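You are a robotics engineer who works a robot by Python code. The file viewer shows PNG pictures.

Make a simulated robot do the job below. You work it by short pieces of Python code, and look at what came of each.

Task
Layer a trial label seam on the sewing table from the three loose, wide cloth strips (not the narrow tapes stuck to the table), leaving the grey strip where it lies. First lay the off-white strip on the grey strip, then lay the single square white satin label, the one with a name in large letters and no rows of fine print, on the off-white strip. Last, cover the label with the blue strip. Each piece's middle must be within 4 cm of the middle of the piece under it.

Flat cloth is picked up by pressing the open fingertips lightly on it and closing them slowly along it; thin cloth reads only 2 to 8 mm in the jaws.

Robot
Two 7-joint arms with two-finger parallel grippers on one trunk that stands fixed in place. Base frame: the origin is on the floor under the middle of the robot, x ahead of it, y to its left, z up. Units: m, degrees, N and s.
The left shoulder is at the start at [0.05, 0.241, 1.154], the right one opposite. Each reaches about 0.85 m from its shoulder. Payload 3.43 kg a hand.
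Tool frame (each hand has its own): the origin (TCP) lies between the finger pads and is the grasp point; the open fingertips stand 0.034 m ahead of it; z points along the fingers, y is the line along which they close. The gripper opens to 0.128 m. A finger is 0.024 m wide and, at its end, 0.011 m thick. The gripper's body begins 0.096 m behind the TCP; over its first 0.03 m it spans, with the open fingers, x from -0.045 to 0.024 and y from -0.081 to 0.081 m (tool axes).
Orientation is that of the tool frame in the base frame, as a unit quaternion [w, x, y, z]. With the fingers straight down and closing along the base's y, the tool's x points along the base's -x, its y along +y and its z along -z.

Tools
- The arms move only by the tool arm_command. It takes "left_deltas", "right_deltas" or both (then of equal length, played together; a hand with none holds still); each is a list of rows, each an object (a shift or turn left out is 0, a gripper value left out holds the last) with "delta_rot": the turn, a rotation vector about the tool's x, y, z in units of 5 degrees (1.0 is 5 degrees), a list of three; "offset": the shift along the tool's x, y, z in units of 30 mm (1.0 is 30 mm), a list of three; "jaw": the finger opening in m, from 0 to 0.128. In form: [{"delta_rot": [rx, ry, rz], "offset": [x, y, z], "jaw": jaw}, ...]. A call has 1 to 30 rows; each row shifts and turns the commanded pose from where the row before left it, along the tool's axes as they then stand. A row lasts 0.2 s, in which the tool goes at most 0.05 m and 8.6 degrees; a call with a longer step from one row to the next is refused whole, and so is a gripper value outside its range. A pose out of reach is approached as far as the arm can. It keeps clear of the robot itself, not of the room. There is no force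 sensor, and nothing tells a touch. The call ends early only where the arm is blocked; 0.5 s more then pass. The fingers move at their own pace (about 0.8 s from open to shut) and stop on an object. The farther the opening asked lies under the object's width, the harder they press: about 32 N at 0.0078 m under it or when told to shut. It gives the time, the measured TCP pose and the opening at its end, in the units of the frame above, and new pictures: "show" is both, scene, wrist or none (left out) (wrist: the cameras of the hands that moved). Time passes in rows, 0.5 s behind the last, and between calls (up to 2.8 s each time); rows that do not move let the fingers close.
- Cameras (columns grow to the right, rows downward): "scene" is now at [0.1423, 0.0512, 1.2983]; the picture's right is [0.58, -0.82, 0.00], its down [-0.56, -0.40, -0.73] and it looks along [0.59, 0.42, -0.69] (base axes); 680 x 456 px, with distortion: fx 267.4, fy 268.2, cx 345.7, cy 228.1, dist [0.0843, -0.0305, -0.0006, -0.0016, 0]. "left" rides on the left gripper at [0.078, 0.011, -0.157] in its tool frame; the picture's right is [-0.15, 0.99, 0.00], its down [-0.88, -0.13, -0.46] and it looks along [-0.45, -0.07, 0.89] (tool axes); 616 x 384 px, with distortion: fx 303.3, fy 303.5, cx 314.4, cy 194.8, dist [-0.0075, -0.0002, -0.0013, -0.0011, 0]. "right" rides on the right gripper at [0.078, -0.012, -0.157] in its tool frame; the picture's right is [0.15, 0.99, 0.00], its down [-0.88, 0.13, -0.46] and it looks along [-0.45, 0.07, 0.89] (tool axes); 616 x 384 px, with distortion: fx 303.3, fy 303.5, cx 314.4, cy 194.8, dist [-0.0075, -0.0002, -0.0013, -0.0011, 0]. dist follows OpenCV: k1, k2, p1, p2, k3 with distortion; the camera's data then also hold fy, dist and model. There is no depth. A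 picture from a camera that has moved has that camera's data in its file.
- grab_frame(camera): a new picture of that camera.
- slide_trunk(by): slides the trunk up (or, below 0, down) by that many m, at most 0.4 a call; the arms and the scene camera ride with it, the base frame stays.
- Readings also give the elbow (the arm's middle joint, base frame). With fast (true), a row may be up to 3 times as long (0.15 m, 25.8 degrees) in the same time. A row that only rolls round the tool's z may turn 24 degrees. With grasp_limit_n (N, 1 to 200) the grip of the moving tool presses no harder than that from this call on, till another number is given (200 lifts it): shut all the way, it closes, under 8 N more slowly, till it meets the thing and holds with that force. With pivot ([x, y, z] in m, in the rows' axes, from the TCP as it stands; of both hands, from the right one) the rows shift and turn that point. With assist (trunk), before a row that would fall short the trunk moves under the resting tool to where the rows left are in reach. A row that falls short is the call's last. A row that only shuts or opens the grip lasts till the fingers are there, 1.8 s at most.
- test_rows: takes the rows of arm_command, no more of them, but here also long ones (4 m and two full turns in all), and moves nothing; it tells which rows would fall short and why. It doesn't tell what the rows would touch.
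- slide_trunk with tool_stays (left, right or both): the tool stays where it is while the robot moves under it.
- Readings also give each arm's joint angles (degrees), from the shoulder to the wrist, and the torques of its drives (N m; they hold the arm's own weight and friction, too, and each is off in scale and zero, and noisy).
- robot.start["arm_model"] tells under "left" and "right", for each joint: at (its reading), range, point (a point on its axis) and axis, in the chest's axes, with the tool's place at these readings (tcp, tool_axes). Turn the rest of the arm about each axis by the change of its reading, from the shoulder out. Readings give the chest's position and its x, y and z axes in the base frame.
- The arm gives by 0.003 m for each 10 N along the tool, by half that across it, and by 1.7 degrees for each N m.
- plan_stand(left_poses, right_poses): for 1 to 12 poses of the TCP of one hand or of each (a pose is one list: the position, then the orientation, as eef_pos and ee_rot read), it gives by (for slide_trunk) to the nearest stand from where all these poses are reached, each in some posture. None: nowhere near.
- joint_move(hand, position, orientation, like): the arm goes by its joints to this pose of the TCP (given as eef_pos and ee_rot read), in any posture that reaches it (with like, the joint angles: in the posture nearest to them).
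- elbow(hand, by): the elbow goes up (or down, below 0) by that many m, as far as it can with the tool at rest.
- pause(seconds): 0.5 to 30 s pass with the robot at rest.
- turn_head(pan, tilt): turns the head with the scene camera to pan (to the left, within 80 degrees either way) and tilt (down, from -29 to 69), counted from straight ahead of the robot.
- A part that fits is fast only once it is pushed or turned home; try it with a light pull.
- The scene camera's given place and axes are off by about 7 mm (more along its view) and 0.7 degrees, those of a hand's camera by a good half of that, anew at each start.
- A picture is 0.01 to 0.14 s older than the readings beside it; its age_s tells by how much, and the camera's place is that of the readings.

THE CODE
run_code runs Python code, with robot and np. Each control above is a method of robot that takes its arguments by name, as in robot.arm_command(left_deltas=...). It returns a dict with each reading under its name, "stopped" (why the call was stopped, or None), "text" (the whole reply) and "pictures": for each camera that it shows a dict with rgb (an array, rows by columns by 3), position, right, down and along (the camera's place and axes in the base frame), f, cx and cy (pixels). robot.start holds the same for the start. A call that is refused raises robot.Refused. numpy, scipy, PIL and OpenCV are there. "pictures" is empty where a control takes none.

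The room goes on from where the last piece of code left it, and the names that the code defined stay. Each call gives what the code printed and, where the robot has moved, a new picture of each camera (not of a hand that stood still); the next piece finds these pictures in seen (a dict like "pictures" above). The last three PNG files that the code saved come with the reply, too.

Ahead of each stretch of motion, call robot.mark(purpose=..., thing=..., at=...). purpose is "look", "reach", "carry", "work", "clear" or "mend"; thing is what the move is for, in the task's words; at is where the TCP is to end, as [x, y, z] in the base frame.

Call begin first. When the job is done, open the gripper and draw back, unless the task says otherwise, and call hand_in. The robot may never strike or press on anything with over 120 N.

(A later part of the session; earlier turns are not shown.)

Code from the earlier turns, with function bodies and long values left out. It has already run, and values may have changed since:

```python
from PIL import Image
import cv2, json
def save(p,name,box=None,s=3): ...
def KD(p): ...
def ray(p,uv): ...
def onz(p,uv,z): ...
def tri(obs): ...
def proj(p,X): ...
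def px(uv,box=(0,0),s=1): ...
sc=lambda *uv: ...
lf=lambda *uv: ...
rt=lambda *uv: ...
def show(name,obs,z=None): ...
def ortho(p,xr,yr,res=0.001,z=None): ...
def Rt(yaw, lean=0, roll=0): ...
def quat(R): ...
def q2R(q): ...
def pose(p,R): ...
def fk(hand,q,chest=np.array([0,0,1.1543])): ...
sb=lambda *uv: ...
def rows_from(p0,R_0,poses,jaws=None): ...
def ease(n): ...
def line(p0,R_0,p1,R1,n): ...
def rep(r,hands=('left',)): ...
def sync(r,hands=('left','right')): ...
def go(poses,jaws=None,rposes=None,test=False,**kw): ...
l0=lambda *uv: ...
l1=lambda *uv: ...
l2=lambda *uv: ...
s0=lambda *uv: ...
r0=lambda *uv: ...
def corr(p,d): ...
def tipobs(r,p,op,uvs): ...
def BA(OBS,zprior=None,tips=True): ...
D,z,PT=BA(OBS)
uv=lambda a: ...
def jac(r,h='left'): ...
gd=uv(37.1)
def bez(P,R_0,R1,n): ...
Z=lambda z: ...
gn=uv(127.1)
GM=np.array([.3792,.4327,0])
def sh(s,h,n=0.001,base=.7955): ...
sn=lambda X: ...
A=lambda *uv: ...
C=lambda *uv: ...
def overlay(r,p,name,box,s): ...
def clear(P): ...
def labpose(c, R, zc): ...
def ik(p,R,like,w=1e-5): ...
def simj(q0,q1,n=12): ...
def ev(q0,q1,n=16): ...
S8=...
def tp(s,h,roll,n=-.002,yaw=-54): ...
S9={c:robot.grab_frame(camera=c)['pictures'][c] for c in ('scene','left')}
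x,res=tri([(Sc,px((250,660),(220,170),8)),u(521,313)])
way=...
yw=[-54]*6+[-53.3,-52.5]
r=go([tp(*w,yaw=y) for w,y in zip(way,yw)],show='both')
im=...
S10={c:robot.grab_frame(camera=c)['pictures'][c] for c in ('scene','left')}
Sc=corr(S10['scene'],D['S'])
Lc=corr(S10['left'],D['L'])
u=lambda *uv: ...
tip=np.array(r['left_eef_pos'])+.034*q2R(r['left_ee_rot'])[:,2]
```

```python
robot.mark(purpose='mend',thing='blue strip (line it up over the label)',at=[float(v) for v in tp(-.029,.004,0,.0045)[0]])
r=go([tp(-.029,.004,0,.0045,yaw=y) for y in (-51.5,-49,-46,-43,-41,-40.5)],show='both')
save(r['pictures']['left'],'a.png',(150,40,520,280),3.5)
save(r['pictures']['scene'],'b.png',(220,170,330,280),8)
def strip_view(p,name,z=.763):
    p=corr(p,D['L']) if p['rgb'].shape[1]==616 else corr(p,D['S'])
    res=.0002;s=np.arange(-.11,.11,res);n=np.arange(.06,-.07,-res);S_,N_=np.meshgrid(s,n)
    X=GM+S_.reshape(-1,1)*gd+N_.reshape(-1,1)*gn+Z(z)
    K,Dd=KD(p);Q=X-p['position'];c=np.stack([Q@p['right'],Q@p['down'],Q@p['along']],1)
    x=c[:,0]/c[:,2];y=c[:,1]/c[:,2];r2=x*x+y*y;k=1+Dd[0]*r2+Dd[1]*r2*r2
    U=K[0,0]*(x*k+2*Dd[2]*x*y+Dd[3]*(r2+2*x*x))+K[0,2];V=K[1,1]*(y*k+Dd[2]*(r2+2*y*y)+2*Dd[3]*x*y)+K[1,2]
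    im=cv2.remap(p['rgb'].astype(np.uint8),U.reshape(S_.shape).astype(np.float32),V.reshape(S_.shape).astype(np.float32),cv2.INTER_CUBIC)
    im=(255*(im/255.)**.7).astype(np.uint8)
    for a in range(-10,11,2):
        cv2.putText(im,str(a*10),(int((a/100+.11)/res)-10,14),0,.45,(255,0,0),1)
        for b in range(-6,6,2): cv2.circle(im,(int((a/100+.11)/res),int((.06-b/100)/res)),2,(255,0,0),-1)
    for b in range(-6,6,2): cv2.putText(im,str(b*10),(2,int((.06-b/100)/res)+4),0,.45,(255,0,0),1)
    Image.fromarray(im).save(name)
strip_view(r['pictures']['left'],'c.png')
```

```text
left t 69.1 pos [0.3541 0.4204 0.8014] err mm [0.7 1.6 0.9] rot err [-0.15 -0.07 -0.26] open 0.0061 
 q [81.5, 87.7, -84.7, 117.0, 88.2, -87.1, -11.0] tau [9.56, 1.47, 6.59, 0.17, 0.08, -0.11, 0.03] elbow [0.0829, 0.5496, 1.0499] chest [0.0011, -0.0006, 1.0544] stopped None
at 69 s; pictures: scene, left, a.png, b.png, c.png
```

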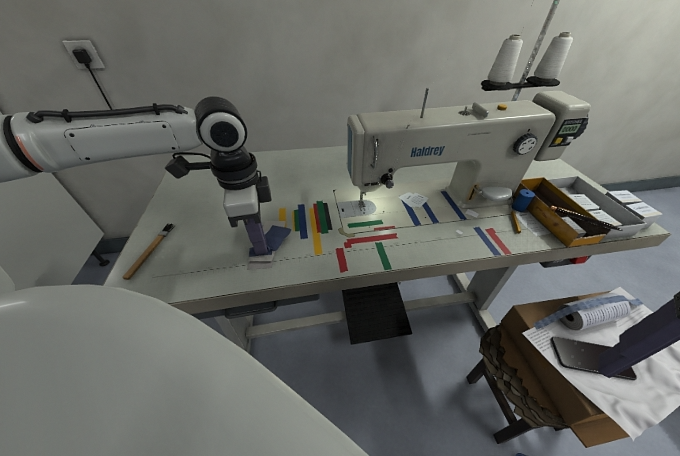

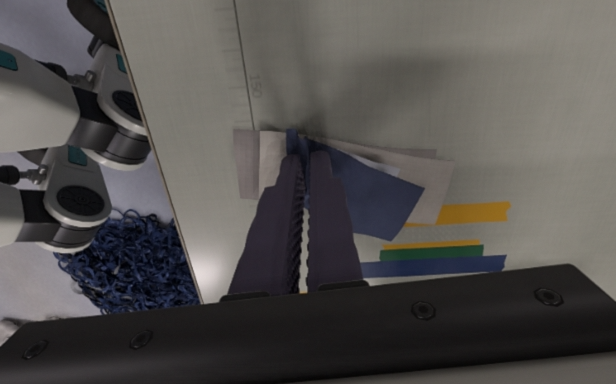

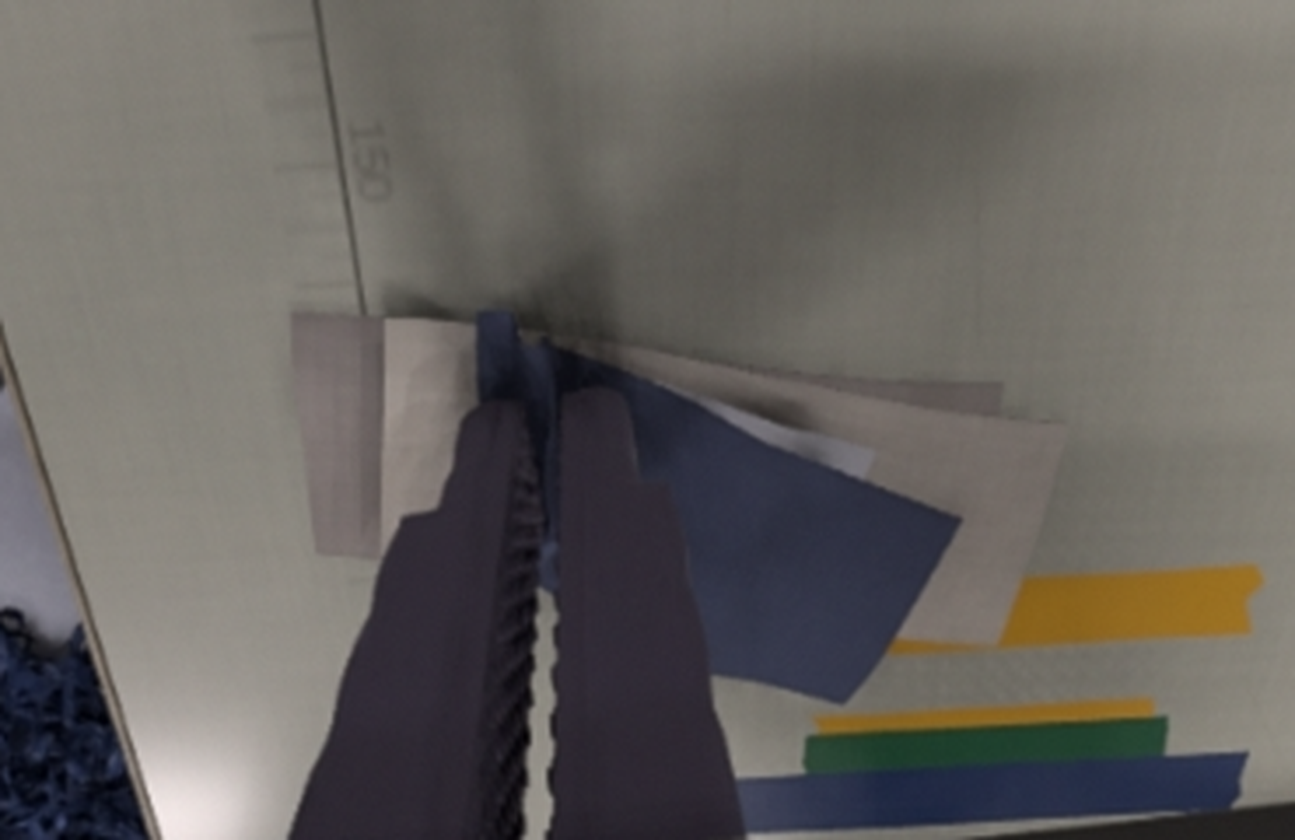

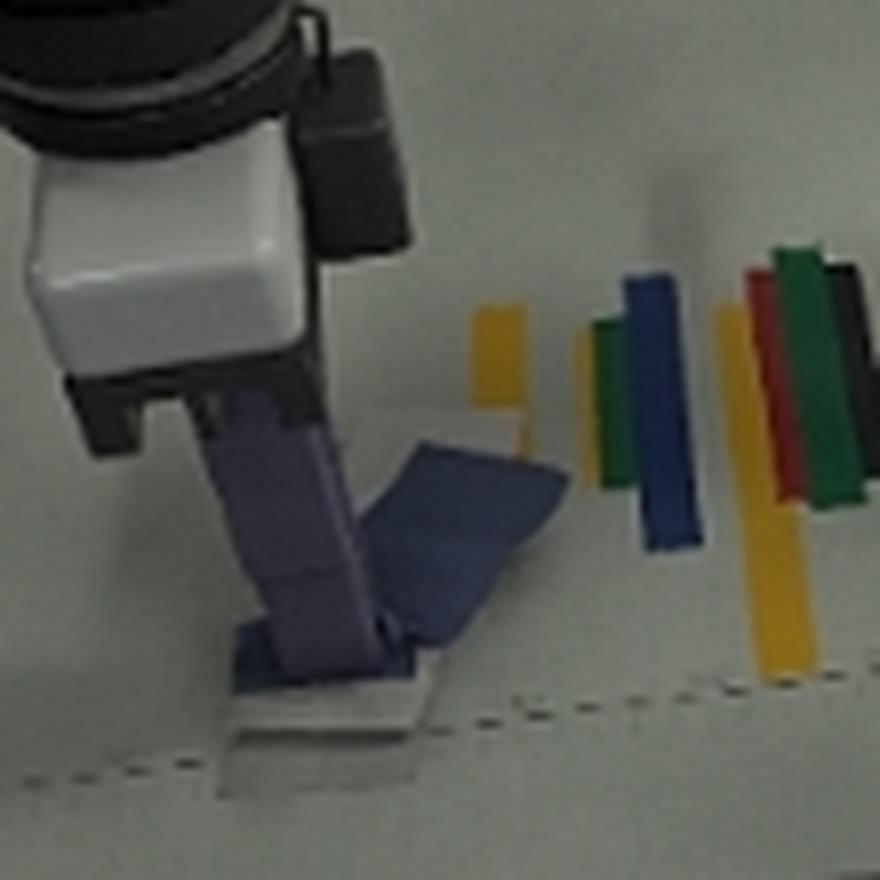

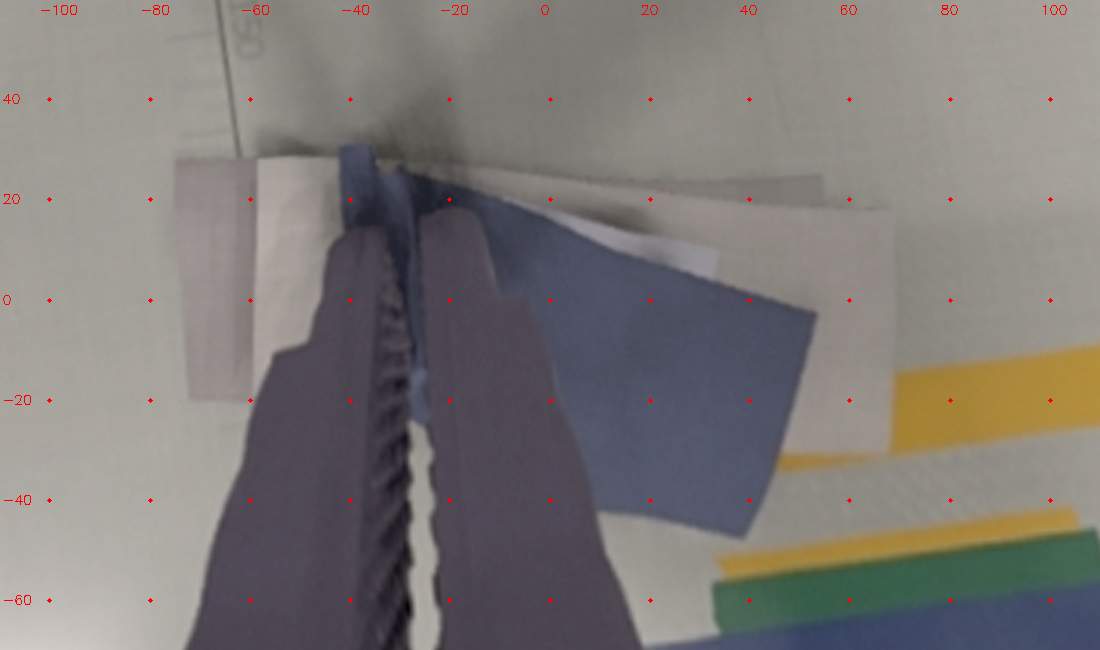

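```python
robot.mark(purpose='mend',thing='blue strip (peel off and lay straight)',at=[float(v) for v in tp(.066,.113,0,.0)[0]])
way=[(-.028,.010,.004,-42),(-.025,.020,.003,-44),(-.018,.032,.001,-47),(-.008,.045,-.002,-50),(.004,.058,-.005,-52),(.017,.071,-.008,-52),(.029,.084,-.011,-52),(.039,.097,-.013,-52),(.047,.109,-.012,-52),(.056,.115,-.006,-52),(.064,.115,.001,-52),(.067,.113,.003,-52)]
r=go([tp(s,h,0,n,yaw=y) for s,h,n,y in way],show='both')
S11={c:robot.grab_frame(camera=c)['pictures'][c] for c in ('scene','left')}
save(S11['left'],'a.png',(130,40,500,280),3.5)
save(S11['scene'],'b.png',(220,140,330,280),8)
strip_view(S11['left'],'c.png')
```

```text
left t 71.8 pos [0.4315 0.4767 0.9103] err mm [0.7 1.2 0.8] rot err [ 0.1   0.21 -0.05] open 0.0061 
 q [94.6, 75.0, -79.1, 90.4, 91.3, -105.6, -36.2] tau [12.83, -1.67, 6.61, 0.06, -0.11, 0.09, 0.01] elbow [0.1484, 0.5386, 1.0644] chest [-0.0007, 0.0006, 1.0539] stopped None
at 72 s; pictures: scene, left, a.png, b.png, c.png
```

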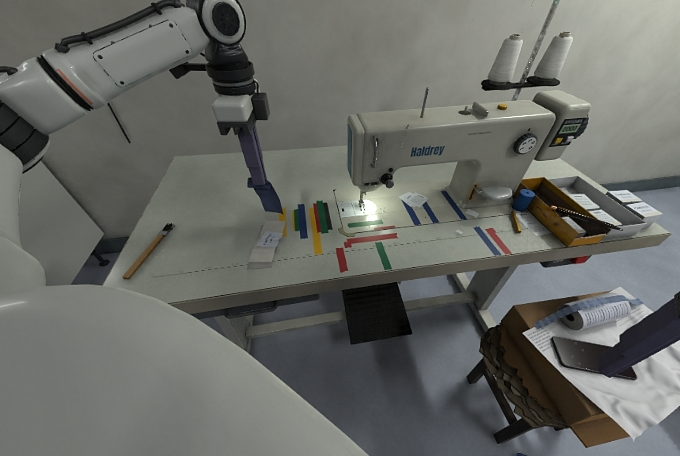

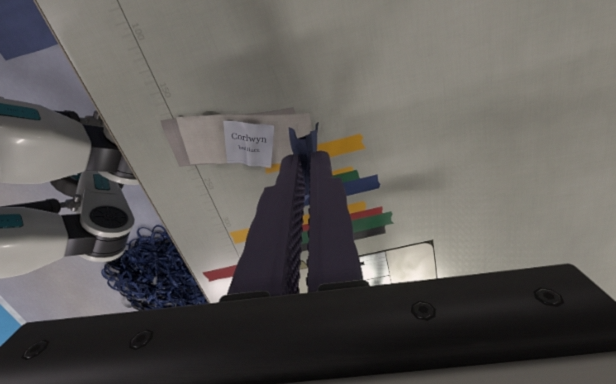

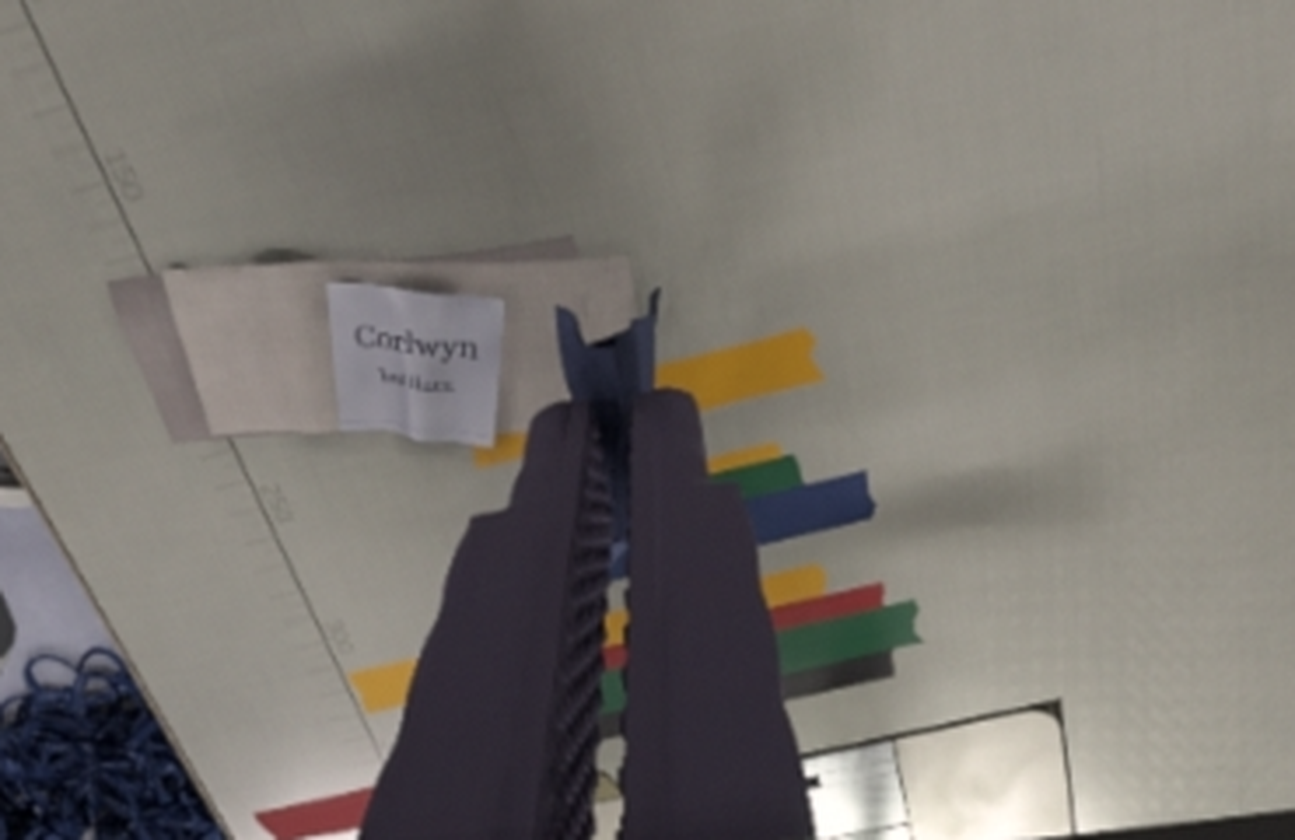

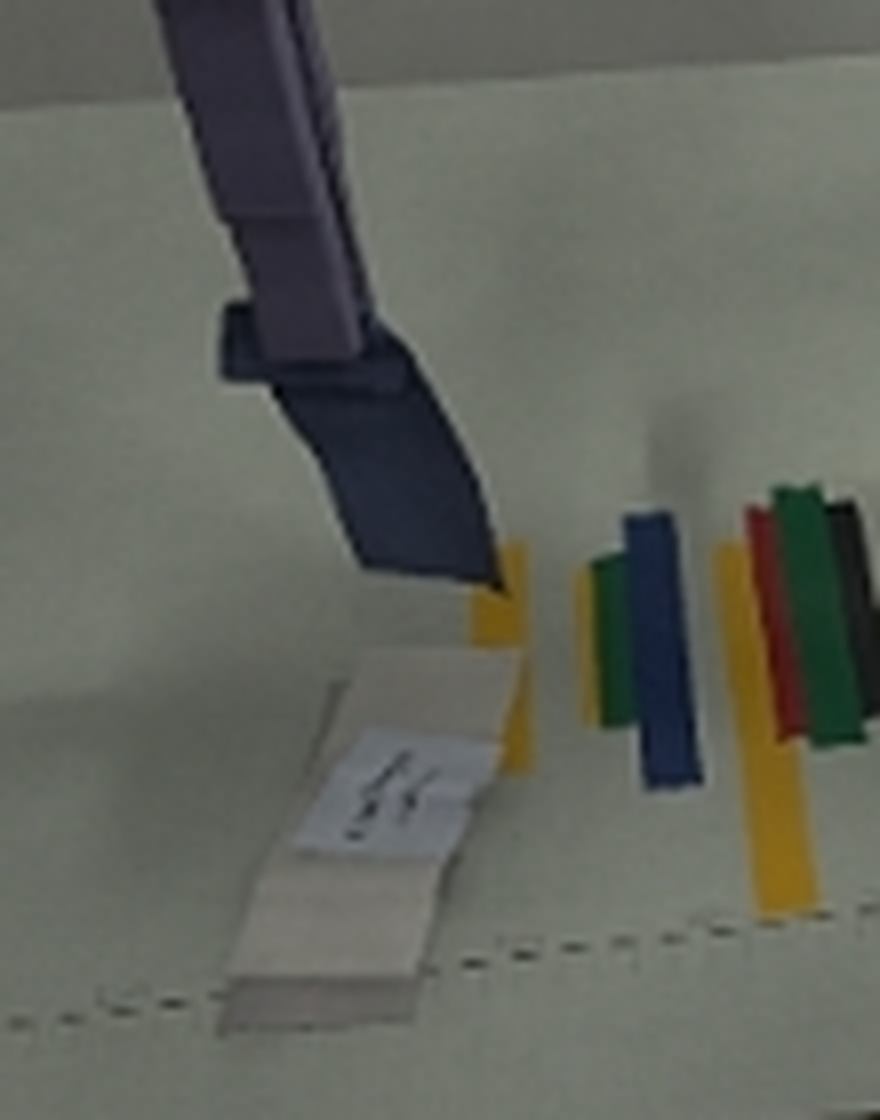

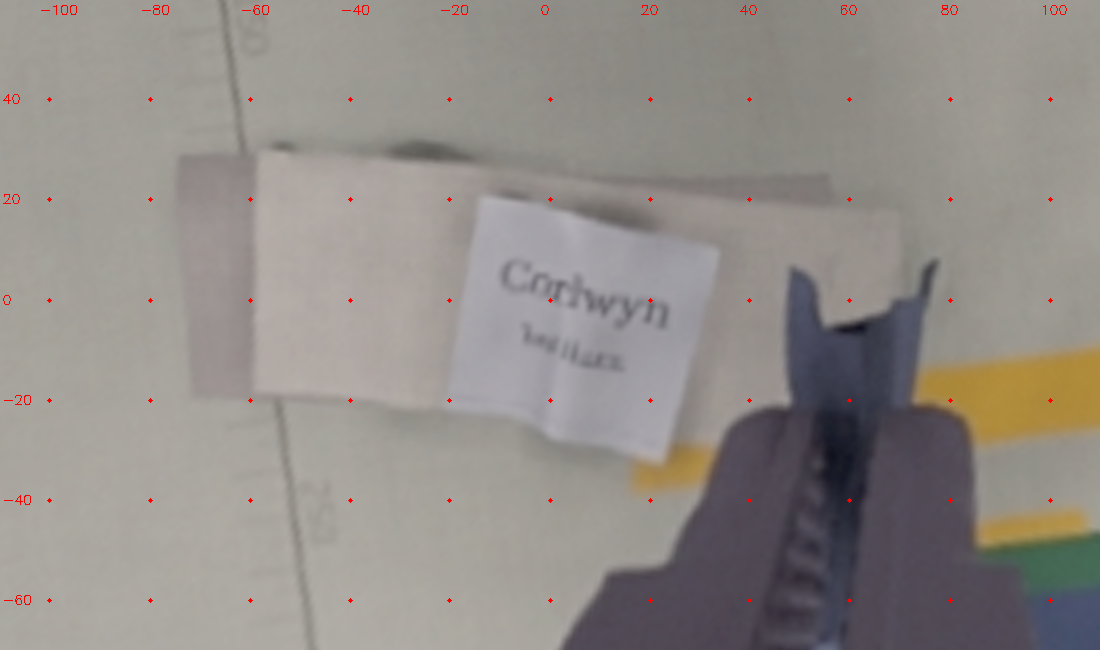

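```python
def tail(S,sl,wl,sr):
    Sc=corr(S['scene'],D['S']);Lc=corr(S['left'],D['L'])
    x,res=tri([(Sc,px(sl,(220,140),8)),(Lc,px(wl,(130,40),3.5))]);print('left',sn(x),x[2].round(4),res)
    o,d=ray(Sc,px(sr,(220,140),8));t0=(x-o)@d;m=np.linalg.norm(o+t0*d-x);print('min',m)
    for w in (.047,.049):
      for sg in(-1,1):
        X=o+(t0+sg*np.sqrt(max(0,w**2-m*m)))*d;print(w,sg,sn(X),X[2].round(4),(proj(Lc,X)[0]-[130,40])*3.5)
tail(S8,(376,534),(643,265),(522,561))
tail(S11,(361,566),(659,288),(505,595))
print('flap');tail(S11,(222,380),(557,306),(400,393))
tip=np.array(r['left_eef_pos'])+.034*q2R(r['left_ee_rot'])[:,2];print('tip',sn(tip),tip[2])
```

```text
left [0.1045 0.0143] 0.7764 [0.0008, 0.0008]
min 0.04406402709847463
0.047 -1 [ 0.0924 -0.0311] 0.7742 [627.95778159 429.73025244]
0.047 1 [ 0.1172 -0.0248] 0.7537 [708.61936393 370.61575599]
0.049 -1 [ 0.0886 -0.032 ] 0.7773 [614.76074937 439.39977416]
0.049 1 [ 0.121  -0.0239] 0.7505 [720.52623092 361.88761146]
left [0.0778 0.0131] 0.7852 [0.0, 0.0]
min 0.042505679621219906
0.047 -1 [ 0.063  -0.0315] 0.7854 [624.31458503 454.36455422]
0.047 1 [ 0.0929 -0.0236] 0.7599 [723.4139895  384.68813545]
0.049 -1 [ 0.0598 -0.0324] 0.7882 [612.92081394 462.37307831]
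0.049 1 [ 0.0962 -0.0227] 0.7572 [733.418344   377.65203543]
flap
left [0.0603 0.0303] 0.8646 [0.0002, 0.0002]
min 0.04547174358526011
0.047 -1 [ 0.0575 -0.0166] 0.862 [581.47990512 528.97551358]
0.047 1 [ 0.0764 -0.0109] 0.8487 [668.1581645  468.08511766]
0.049 -1 [ 0.0525 -0.0181] 0.8655 [557.12227527 546.08011159]
0.049 1 [ 0.0815 -0.0094] 0.8451 [690.30135033 452.52416076]
tip [0.0682 0.0037] 0.8763002719866726
at 72 s; pictures: none, as the robot has not moved
```

```python
robot.mark(purpose='carry',thing='blue strip',at=[float(v) for v in tp(-.027,.002,0,.006)[0]])
def lay(d,h): return tp(.0615-d,h,0,-.0055+.012*d/.088,yaw=-47)
P=[tp(.065,.107,0,-.001,yaw=-49.5),tp(.0625,.099,0,-.005,yaw=-47)]+[lay(*w) for w in [(0,.093),(.003,.087),(.012,.081),(.024,.072),(.036,.062),(.048,.051),(.058,.041),(.066,.033)]]
r=go(P,show='both')
save(r['pictures']['left'],'a.png',(150,40,520,280),3.5)
save(r['pictures']['scene'],'b.png',(220,170,330,280),8)
strip_view(r['pictures']['left'],'c.png')
```

```text
left t 74.7 pos [0.3728 0.4352 0.8309] err mm [-0.7  2.4  1.4] rot err [0.   0.   0.03] open 0.0061 
 q [84.9, 85.5, -82.2, 111.6, 90.5, -92.6, -20.9] tau [10.16, 1.33, 6.64, -0.65, 0.08, -0.01, -0.08] elbow [0.0937, 0.5498, 1.0527] chest [-0.0007, 0.0006, 1.0539] stopped None
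at 75 s; pictures: scene, left, a.png, b.png, c.png
```

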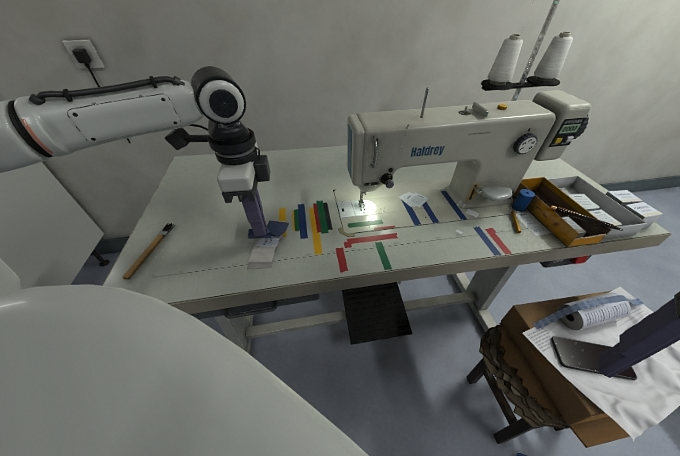

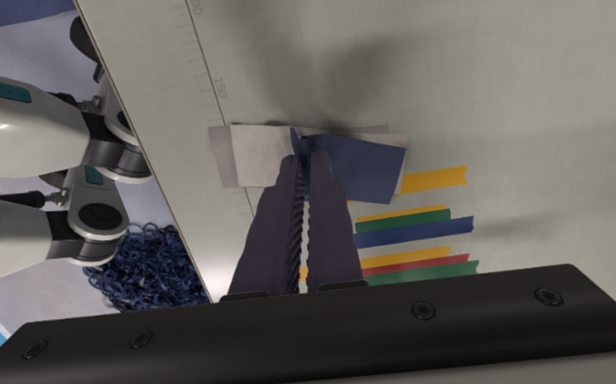

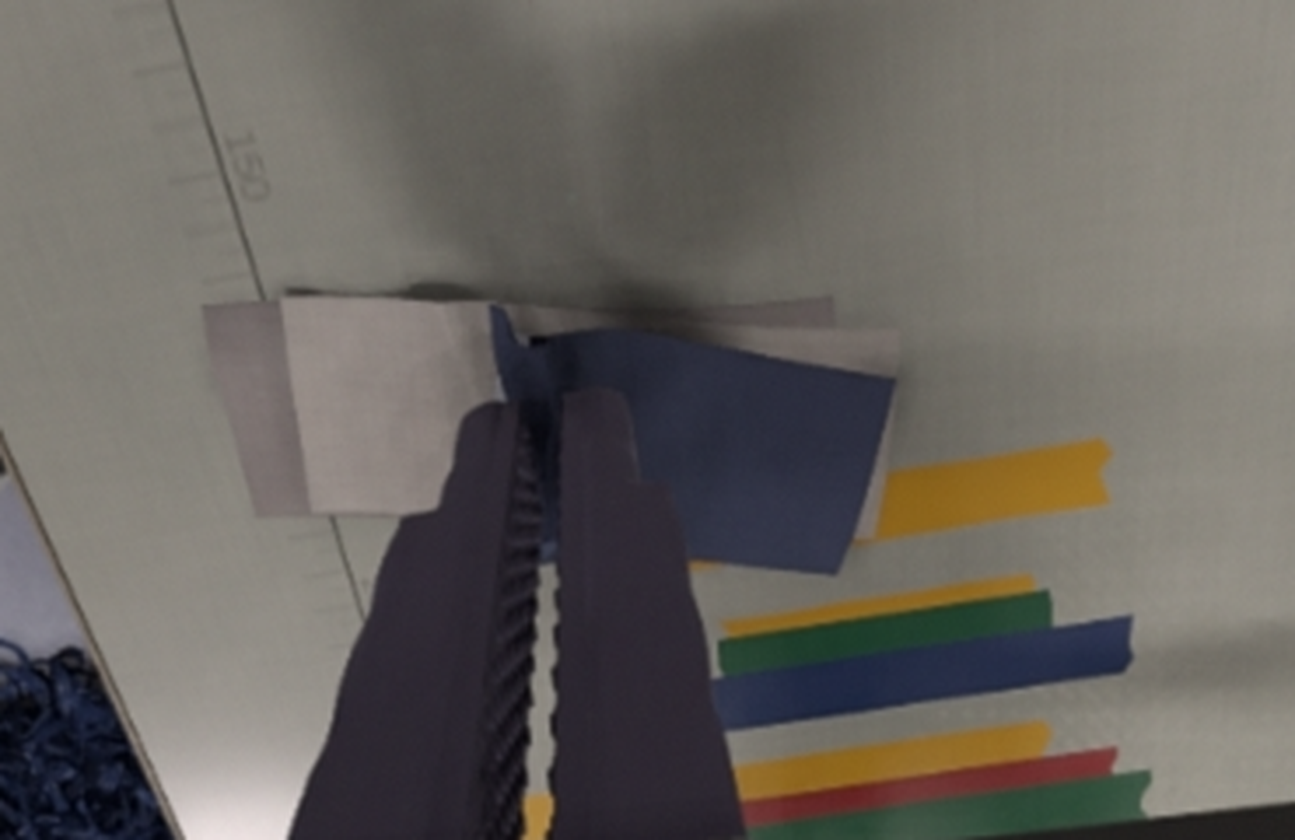

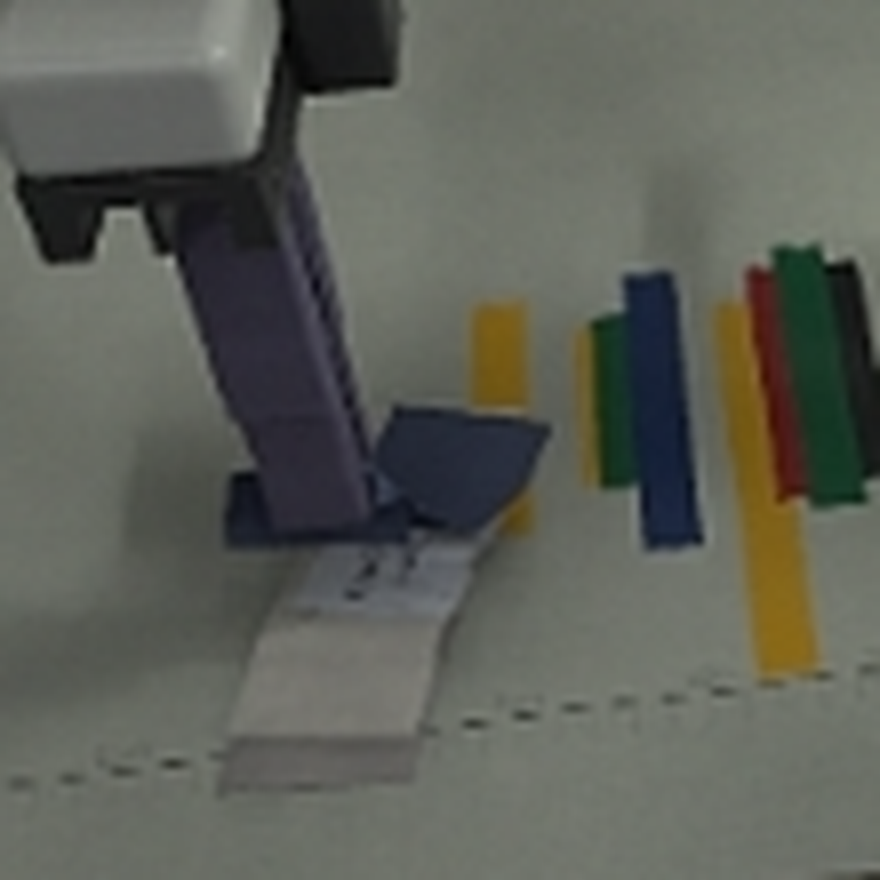

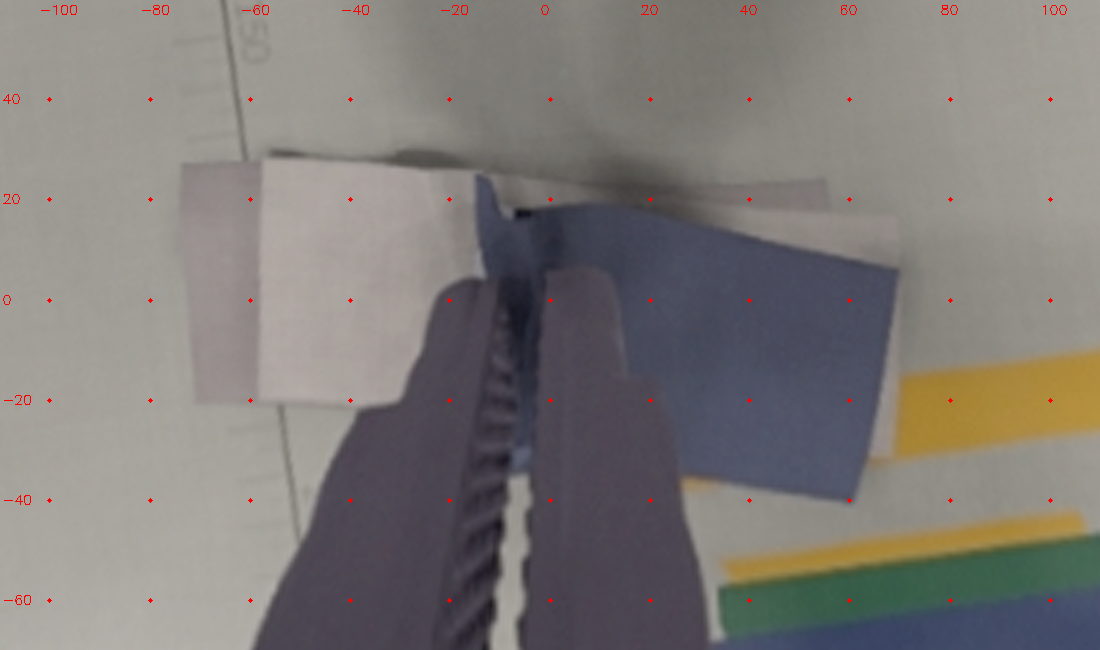

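```python
way=[(-.011,.026,.0036),(-.017,.019,.004),(-.0215,.013,.0042),(-.023,.008,.0043),(-.024,.004,.0043),(-.0245,.002,.0043)]
r=go([tp(s,h,0,n,yaw=-47) for s,h,n in way],show='both')
save(r['pictures']['left'],'a.png',(150,40,520,280),3.5)
save(r['pictures']['scene'],'b.png',(220,170,330,280),8)
strip_view(r['pictures']['left'],'c.png')
```

```text
left t 76.2 pos [0.3578 0.4242 0.7984] err mm [ 0.7  2.8 -0.1] rot err [0.   0.   0.03] open 0.0061 
 q [81.1, 87.1, -84.5, 115.6, 88.1, -87.1, -18.5] tau [9.61, 2.76, 6.12, 0.23, -0.06, 0.09, -0.01] elbow [0.0866, 0.5499, 1.049] chest [-0.0007, 0.0006, 1.0539] stopped None
at 76 s; pictures: scene, left, a.png, b.png, c.png
```

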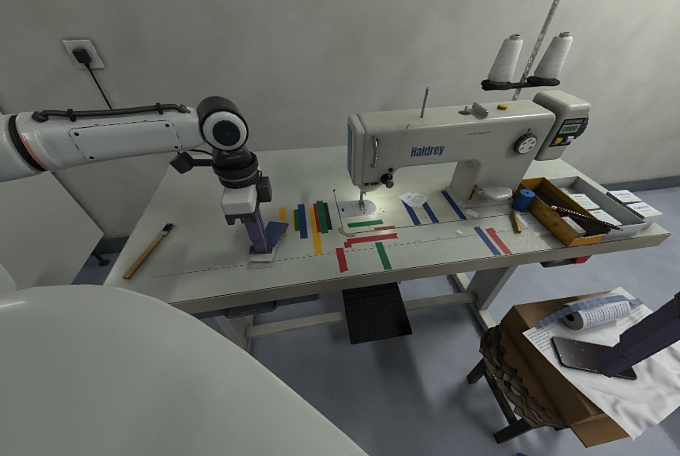

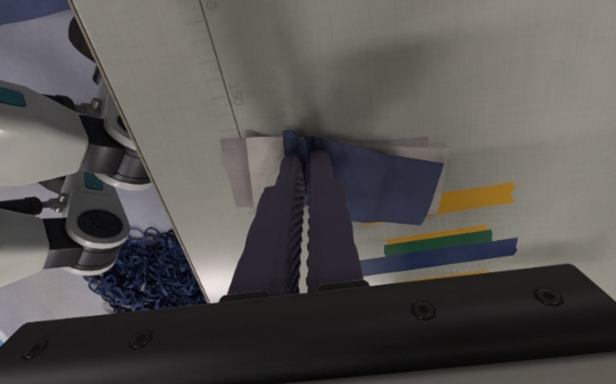

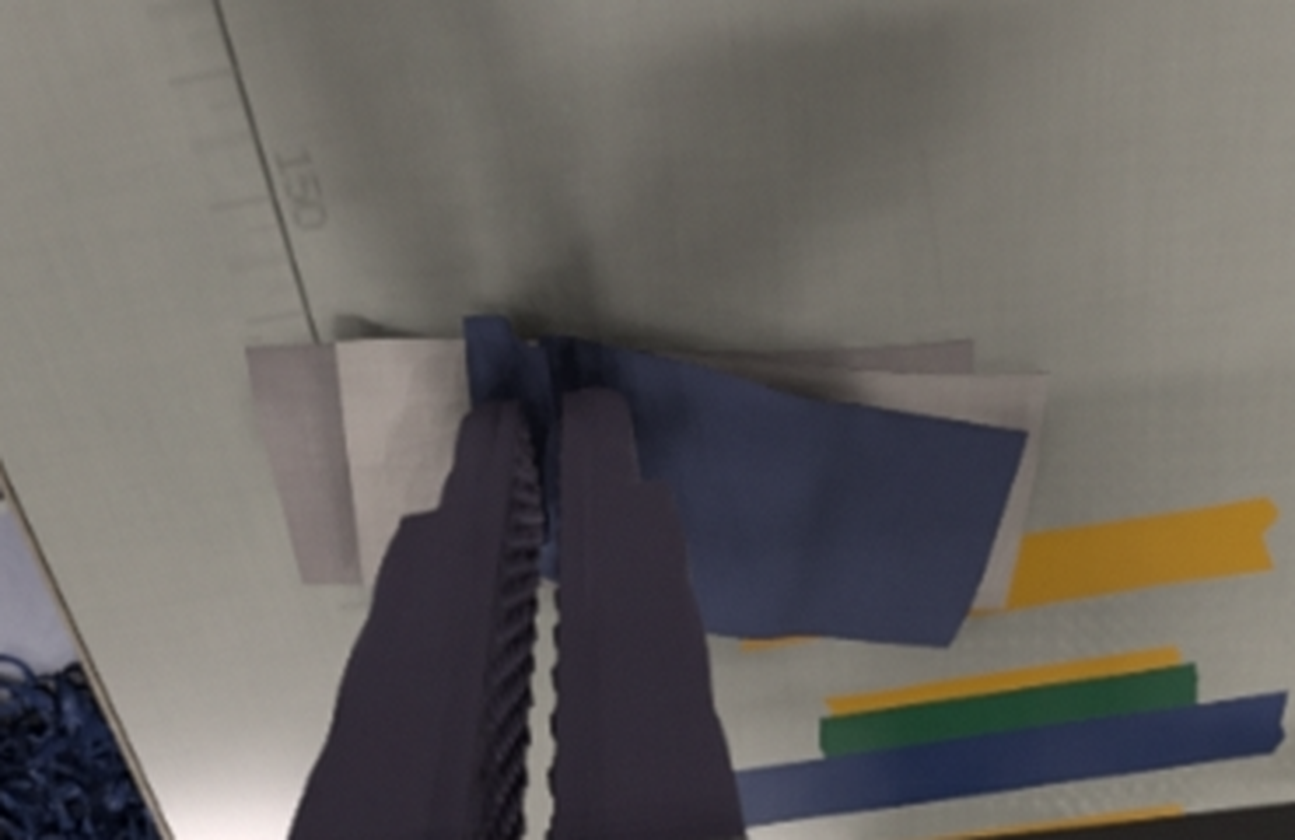

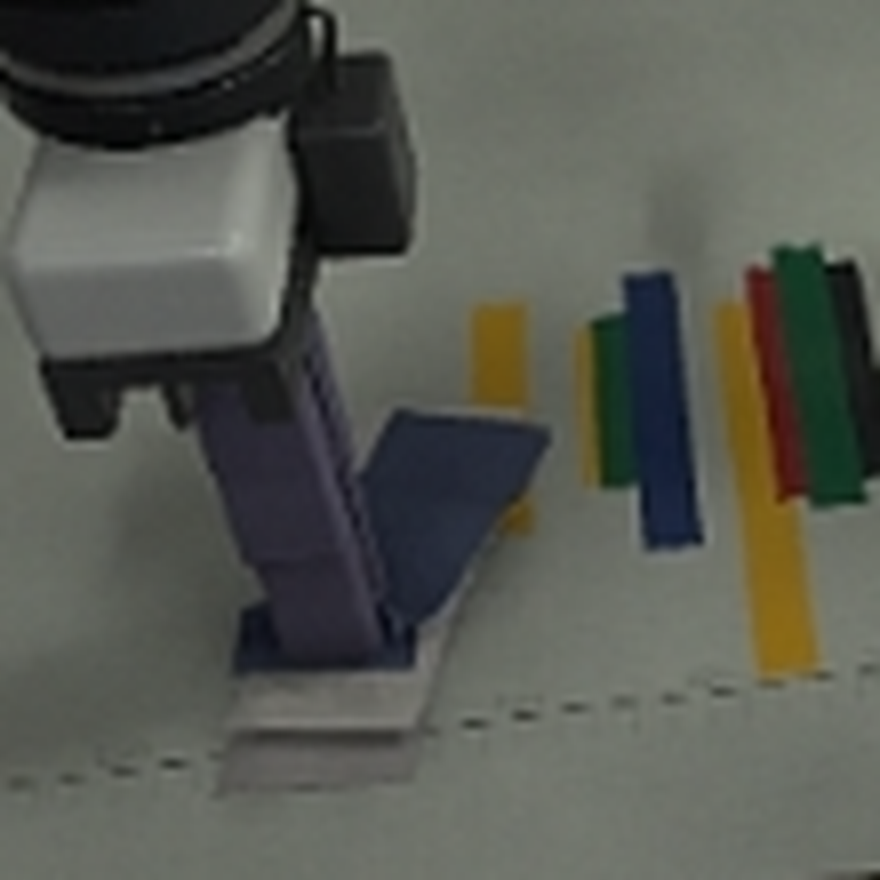

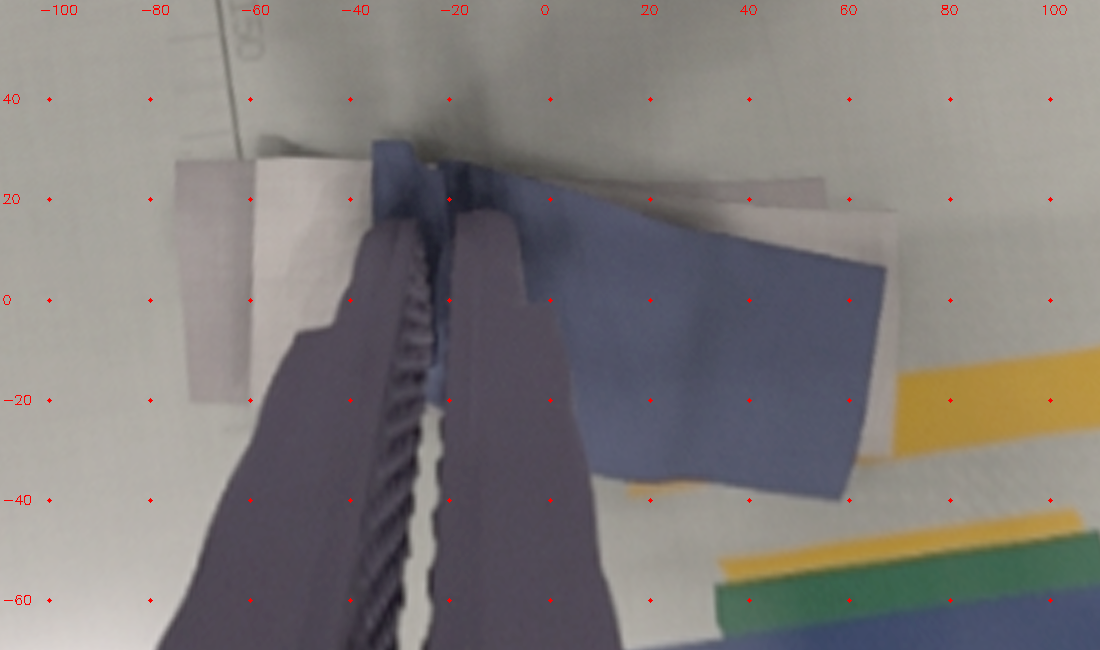

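```python
robot.mark(purpose='work',thing='blue strip (smooth out the fold)',at=[float(v) for v in tp(-.0375,0,0,.004)[0]])
jw=[None,.0105,.015,.0195,.024,.0285,.033,.033]
ss=[0,0,-.002,-.0042,-.0064,-.0086,-.0108,-.013]
r=go([tp(-.0245+s,0,0,.0040,yaw=-47) for s in ss],jw,show='both')
save(r['pictures']['left'],'a.png',(150,40,520,280),3.5)
save(r['pictures']['scene'],'b.png',(220,170,330,280),8)
strip_view(r['pictures']['left'],'c.png')
```

```text
left t 78.5 pos [0.3462 0.4148 0.7964] err mm [-0.7  1.5 -0.1] rot err [0.   0.   0.03] open 0.0331 
 q [80.6, 88.3, -84.4, 118.9, 87.8, -86.7, -16.3] tau [8.48, 2.87, 6.04, -0.16, -0.03, 0.05, 0.03] elbow [0.0804, 0.5523, 1.0524] chest [-0.0007, 0.0006, 1.0539] stopped None
at 78 s; pictures: scene, left, a.png, b.png, c.png
```

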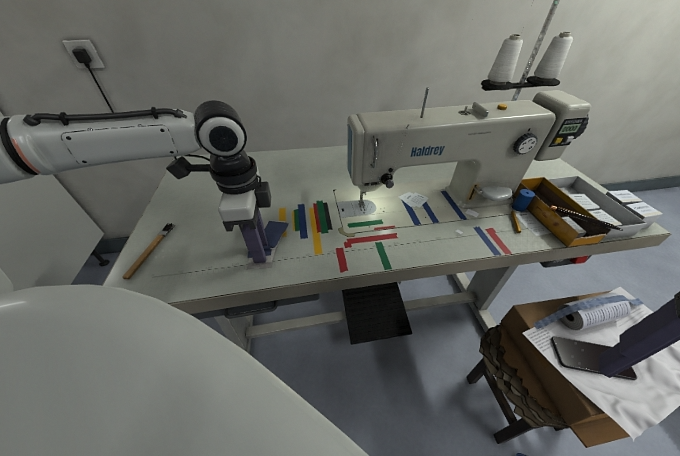

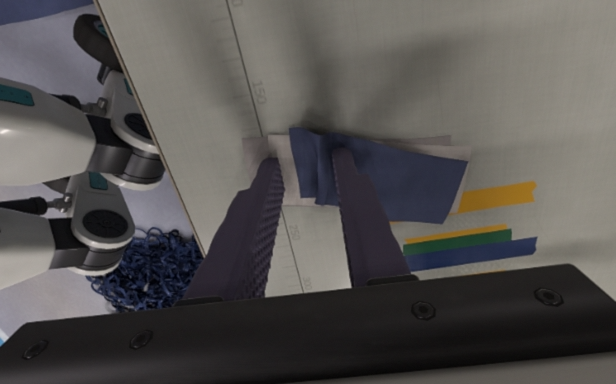

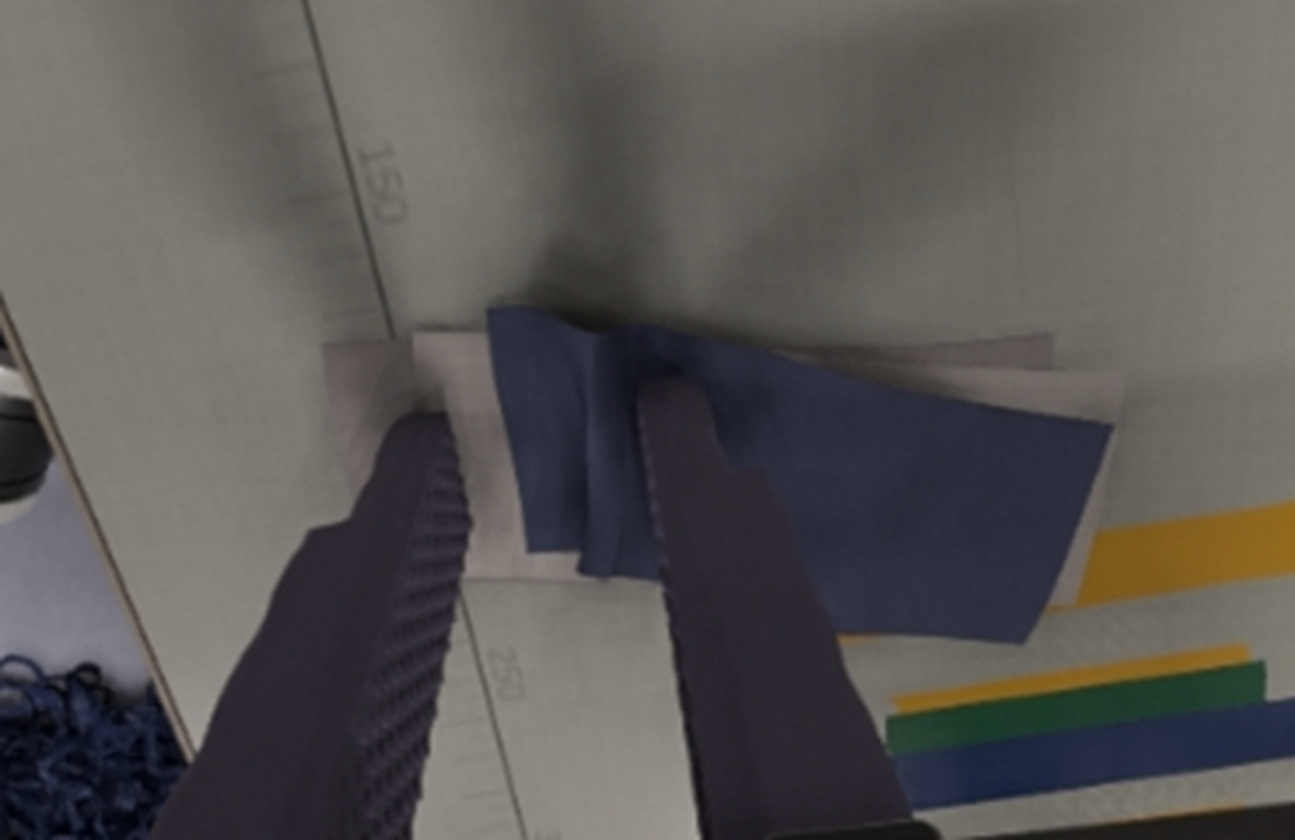

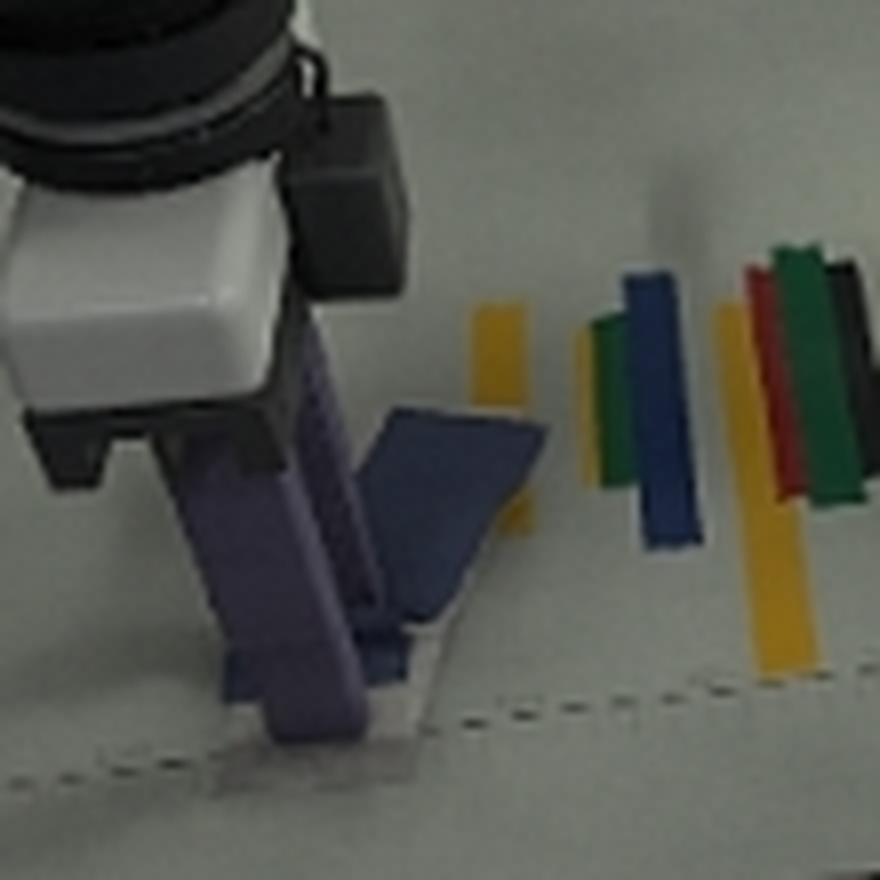

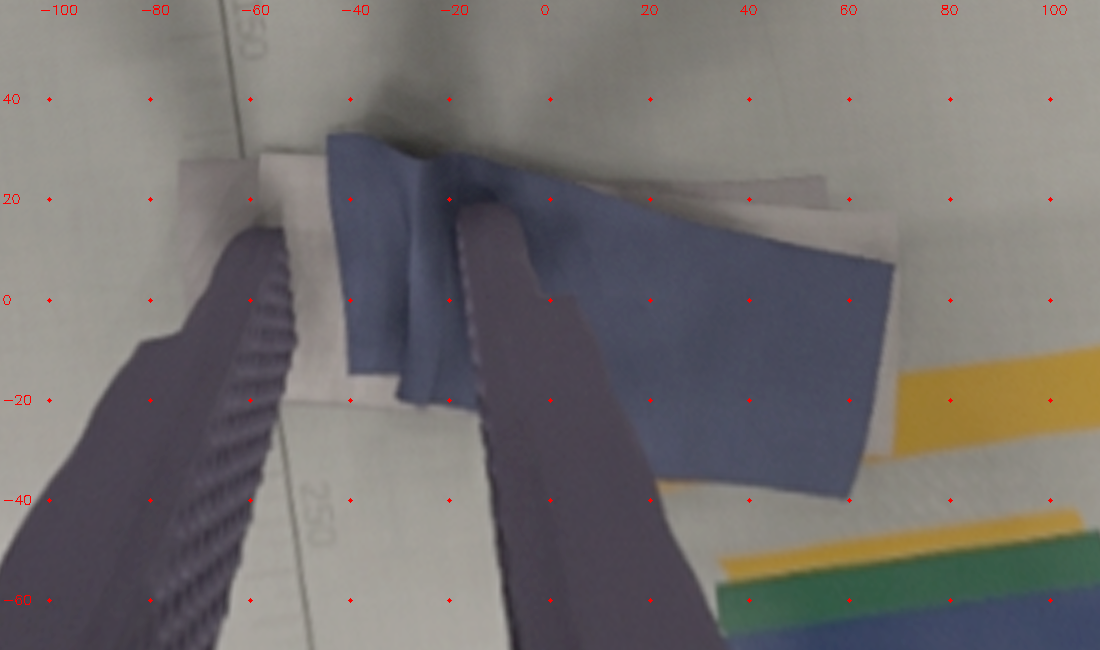

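```python
robot.mark(purpose='mend',thing='blue strip (smooth out the pleat)',at=[float(v) for v in tp(-.038,-.0015,0,.005)[0]])
way=[(-.0375,.005,None),(-.035,.008,.024),(-.030,.008,.014),(-.028,.007,.014),(-.028,.003,None),(-.028,-.0015,None),(-.028,-.0017,None),(-.028,-.0017,.018),(-.030,-.0017,.022),(-.032,-.0017,.022)]
r=go([tp(s,h,0,.0045,yaw=-47) for s,h,j in way],[w[2] for w in way],show='both')
save(r['pictures']['scene'],'b.png',(220,170,330,280),8)
strip_view(r['pictures']['left'],'c.png')
```

```text
left t 80.8 pos [0.3522 0.4195 0.7952] err mm [1.2 2.5 0.4] rot err [-0.41 -0.07 -0.08] open 0.0221 
 q [80.0, 87.8, -84.0, 117.6, 87.6, -86.5, -17.1] tau [7.03, 1.45, 5.84, 0.01, 0.16, -0.31, 0.04] elbow [0.0804, 0.5492, 1.0517] chest [-0.0008, 0.0005, 1.0539] stopped None
at 81 s; pictures: scene, left, b.png, c.png
```

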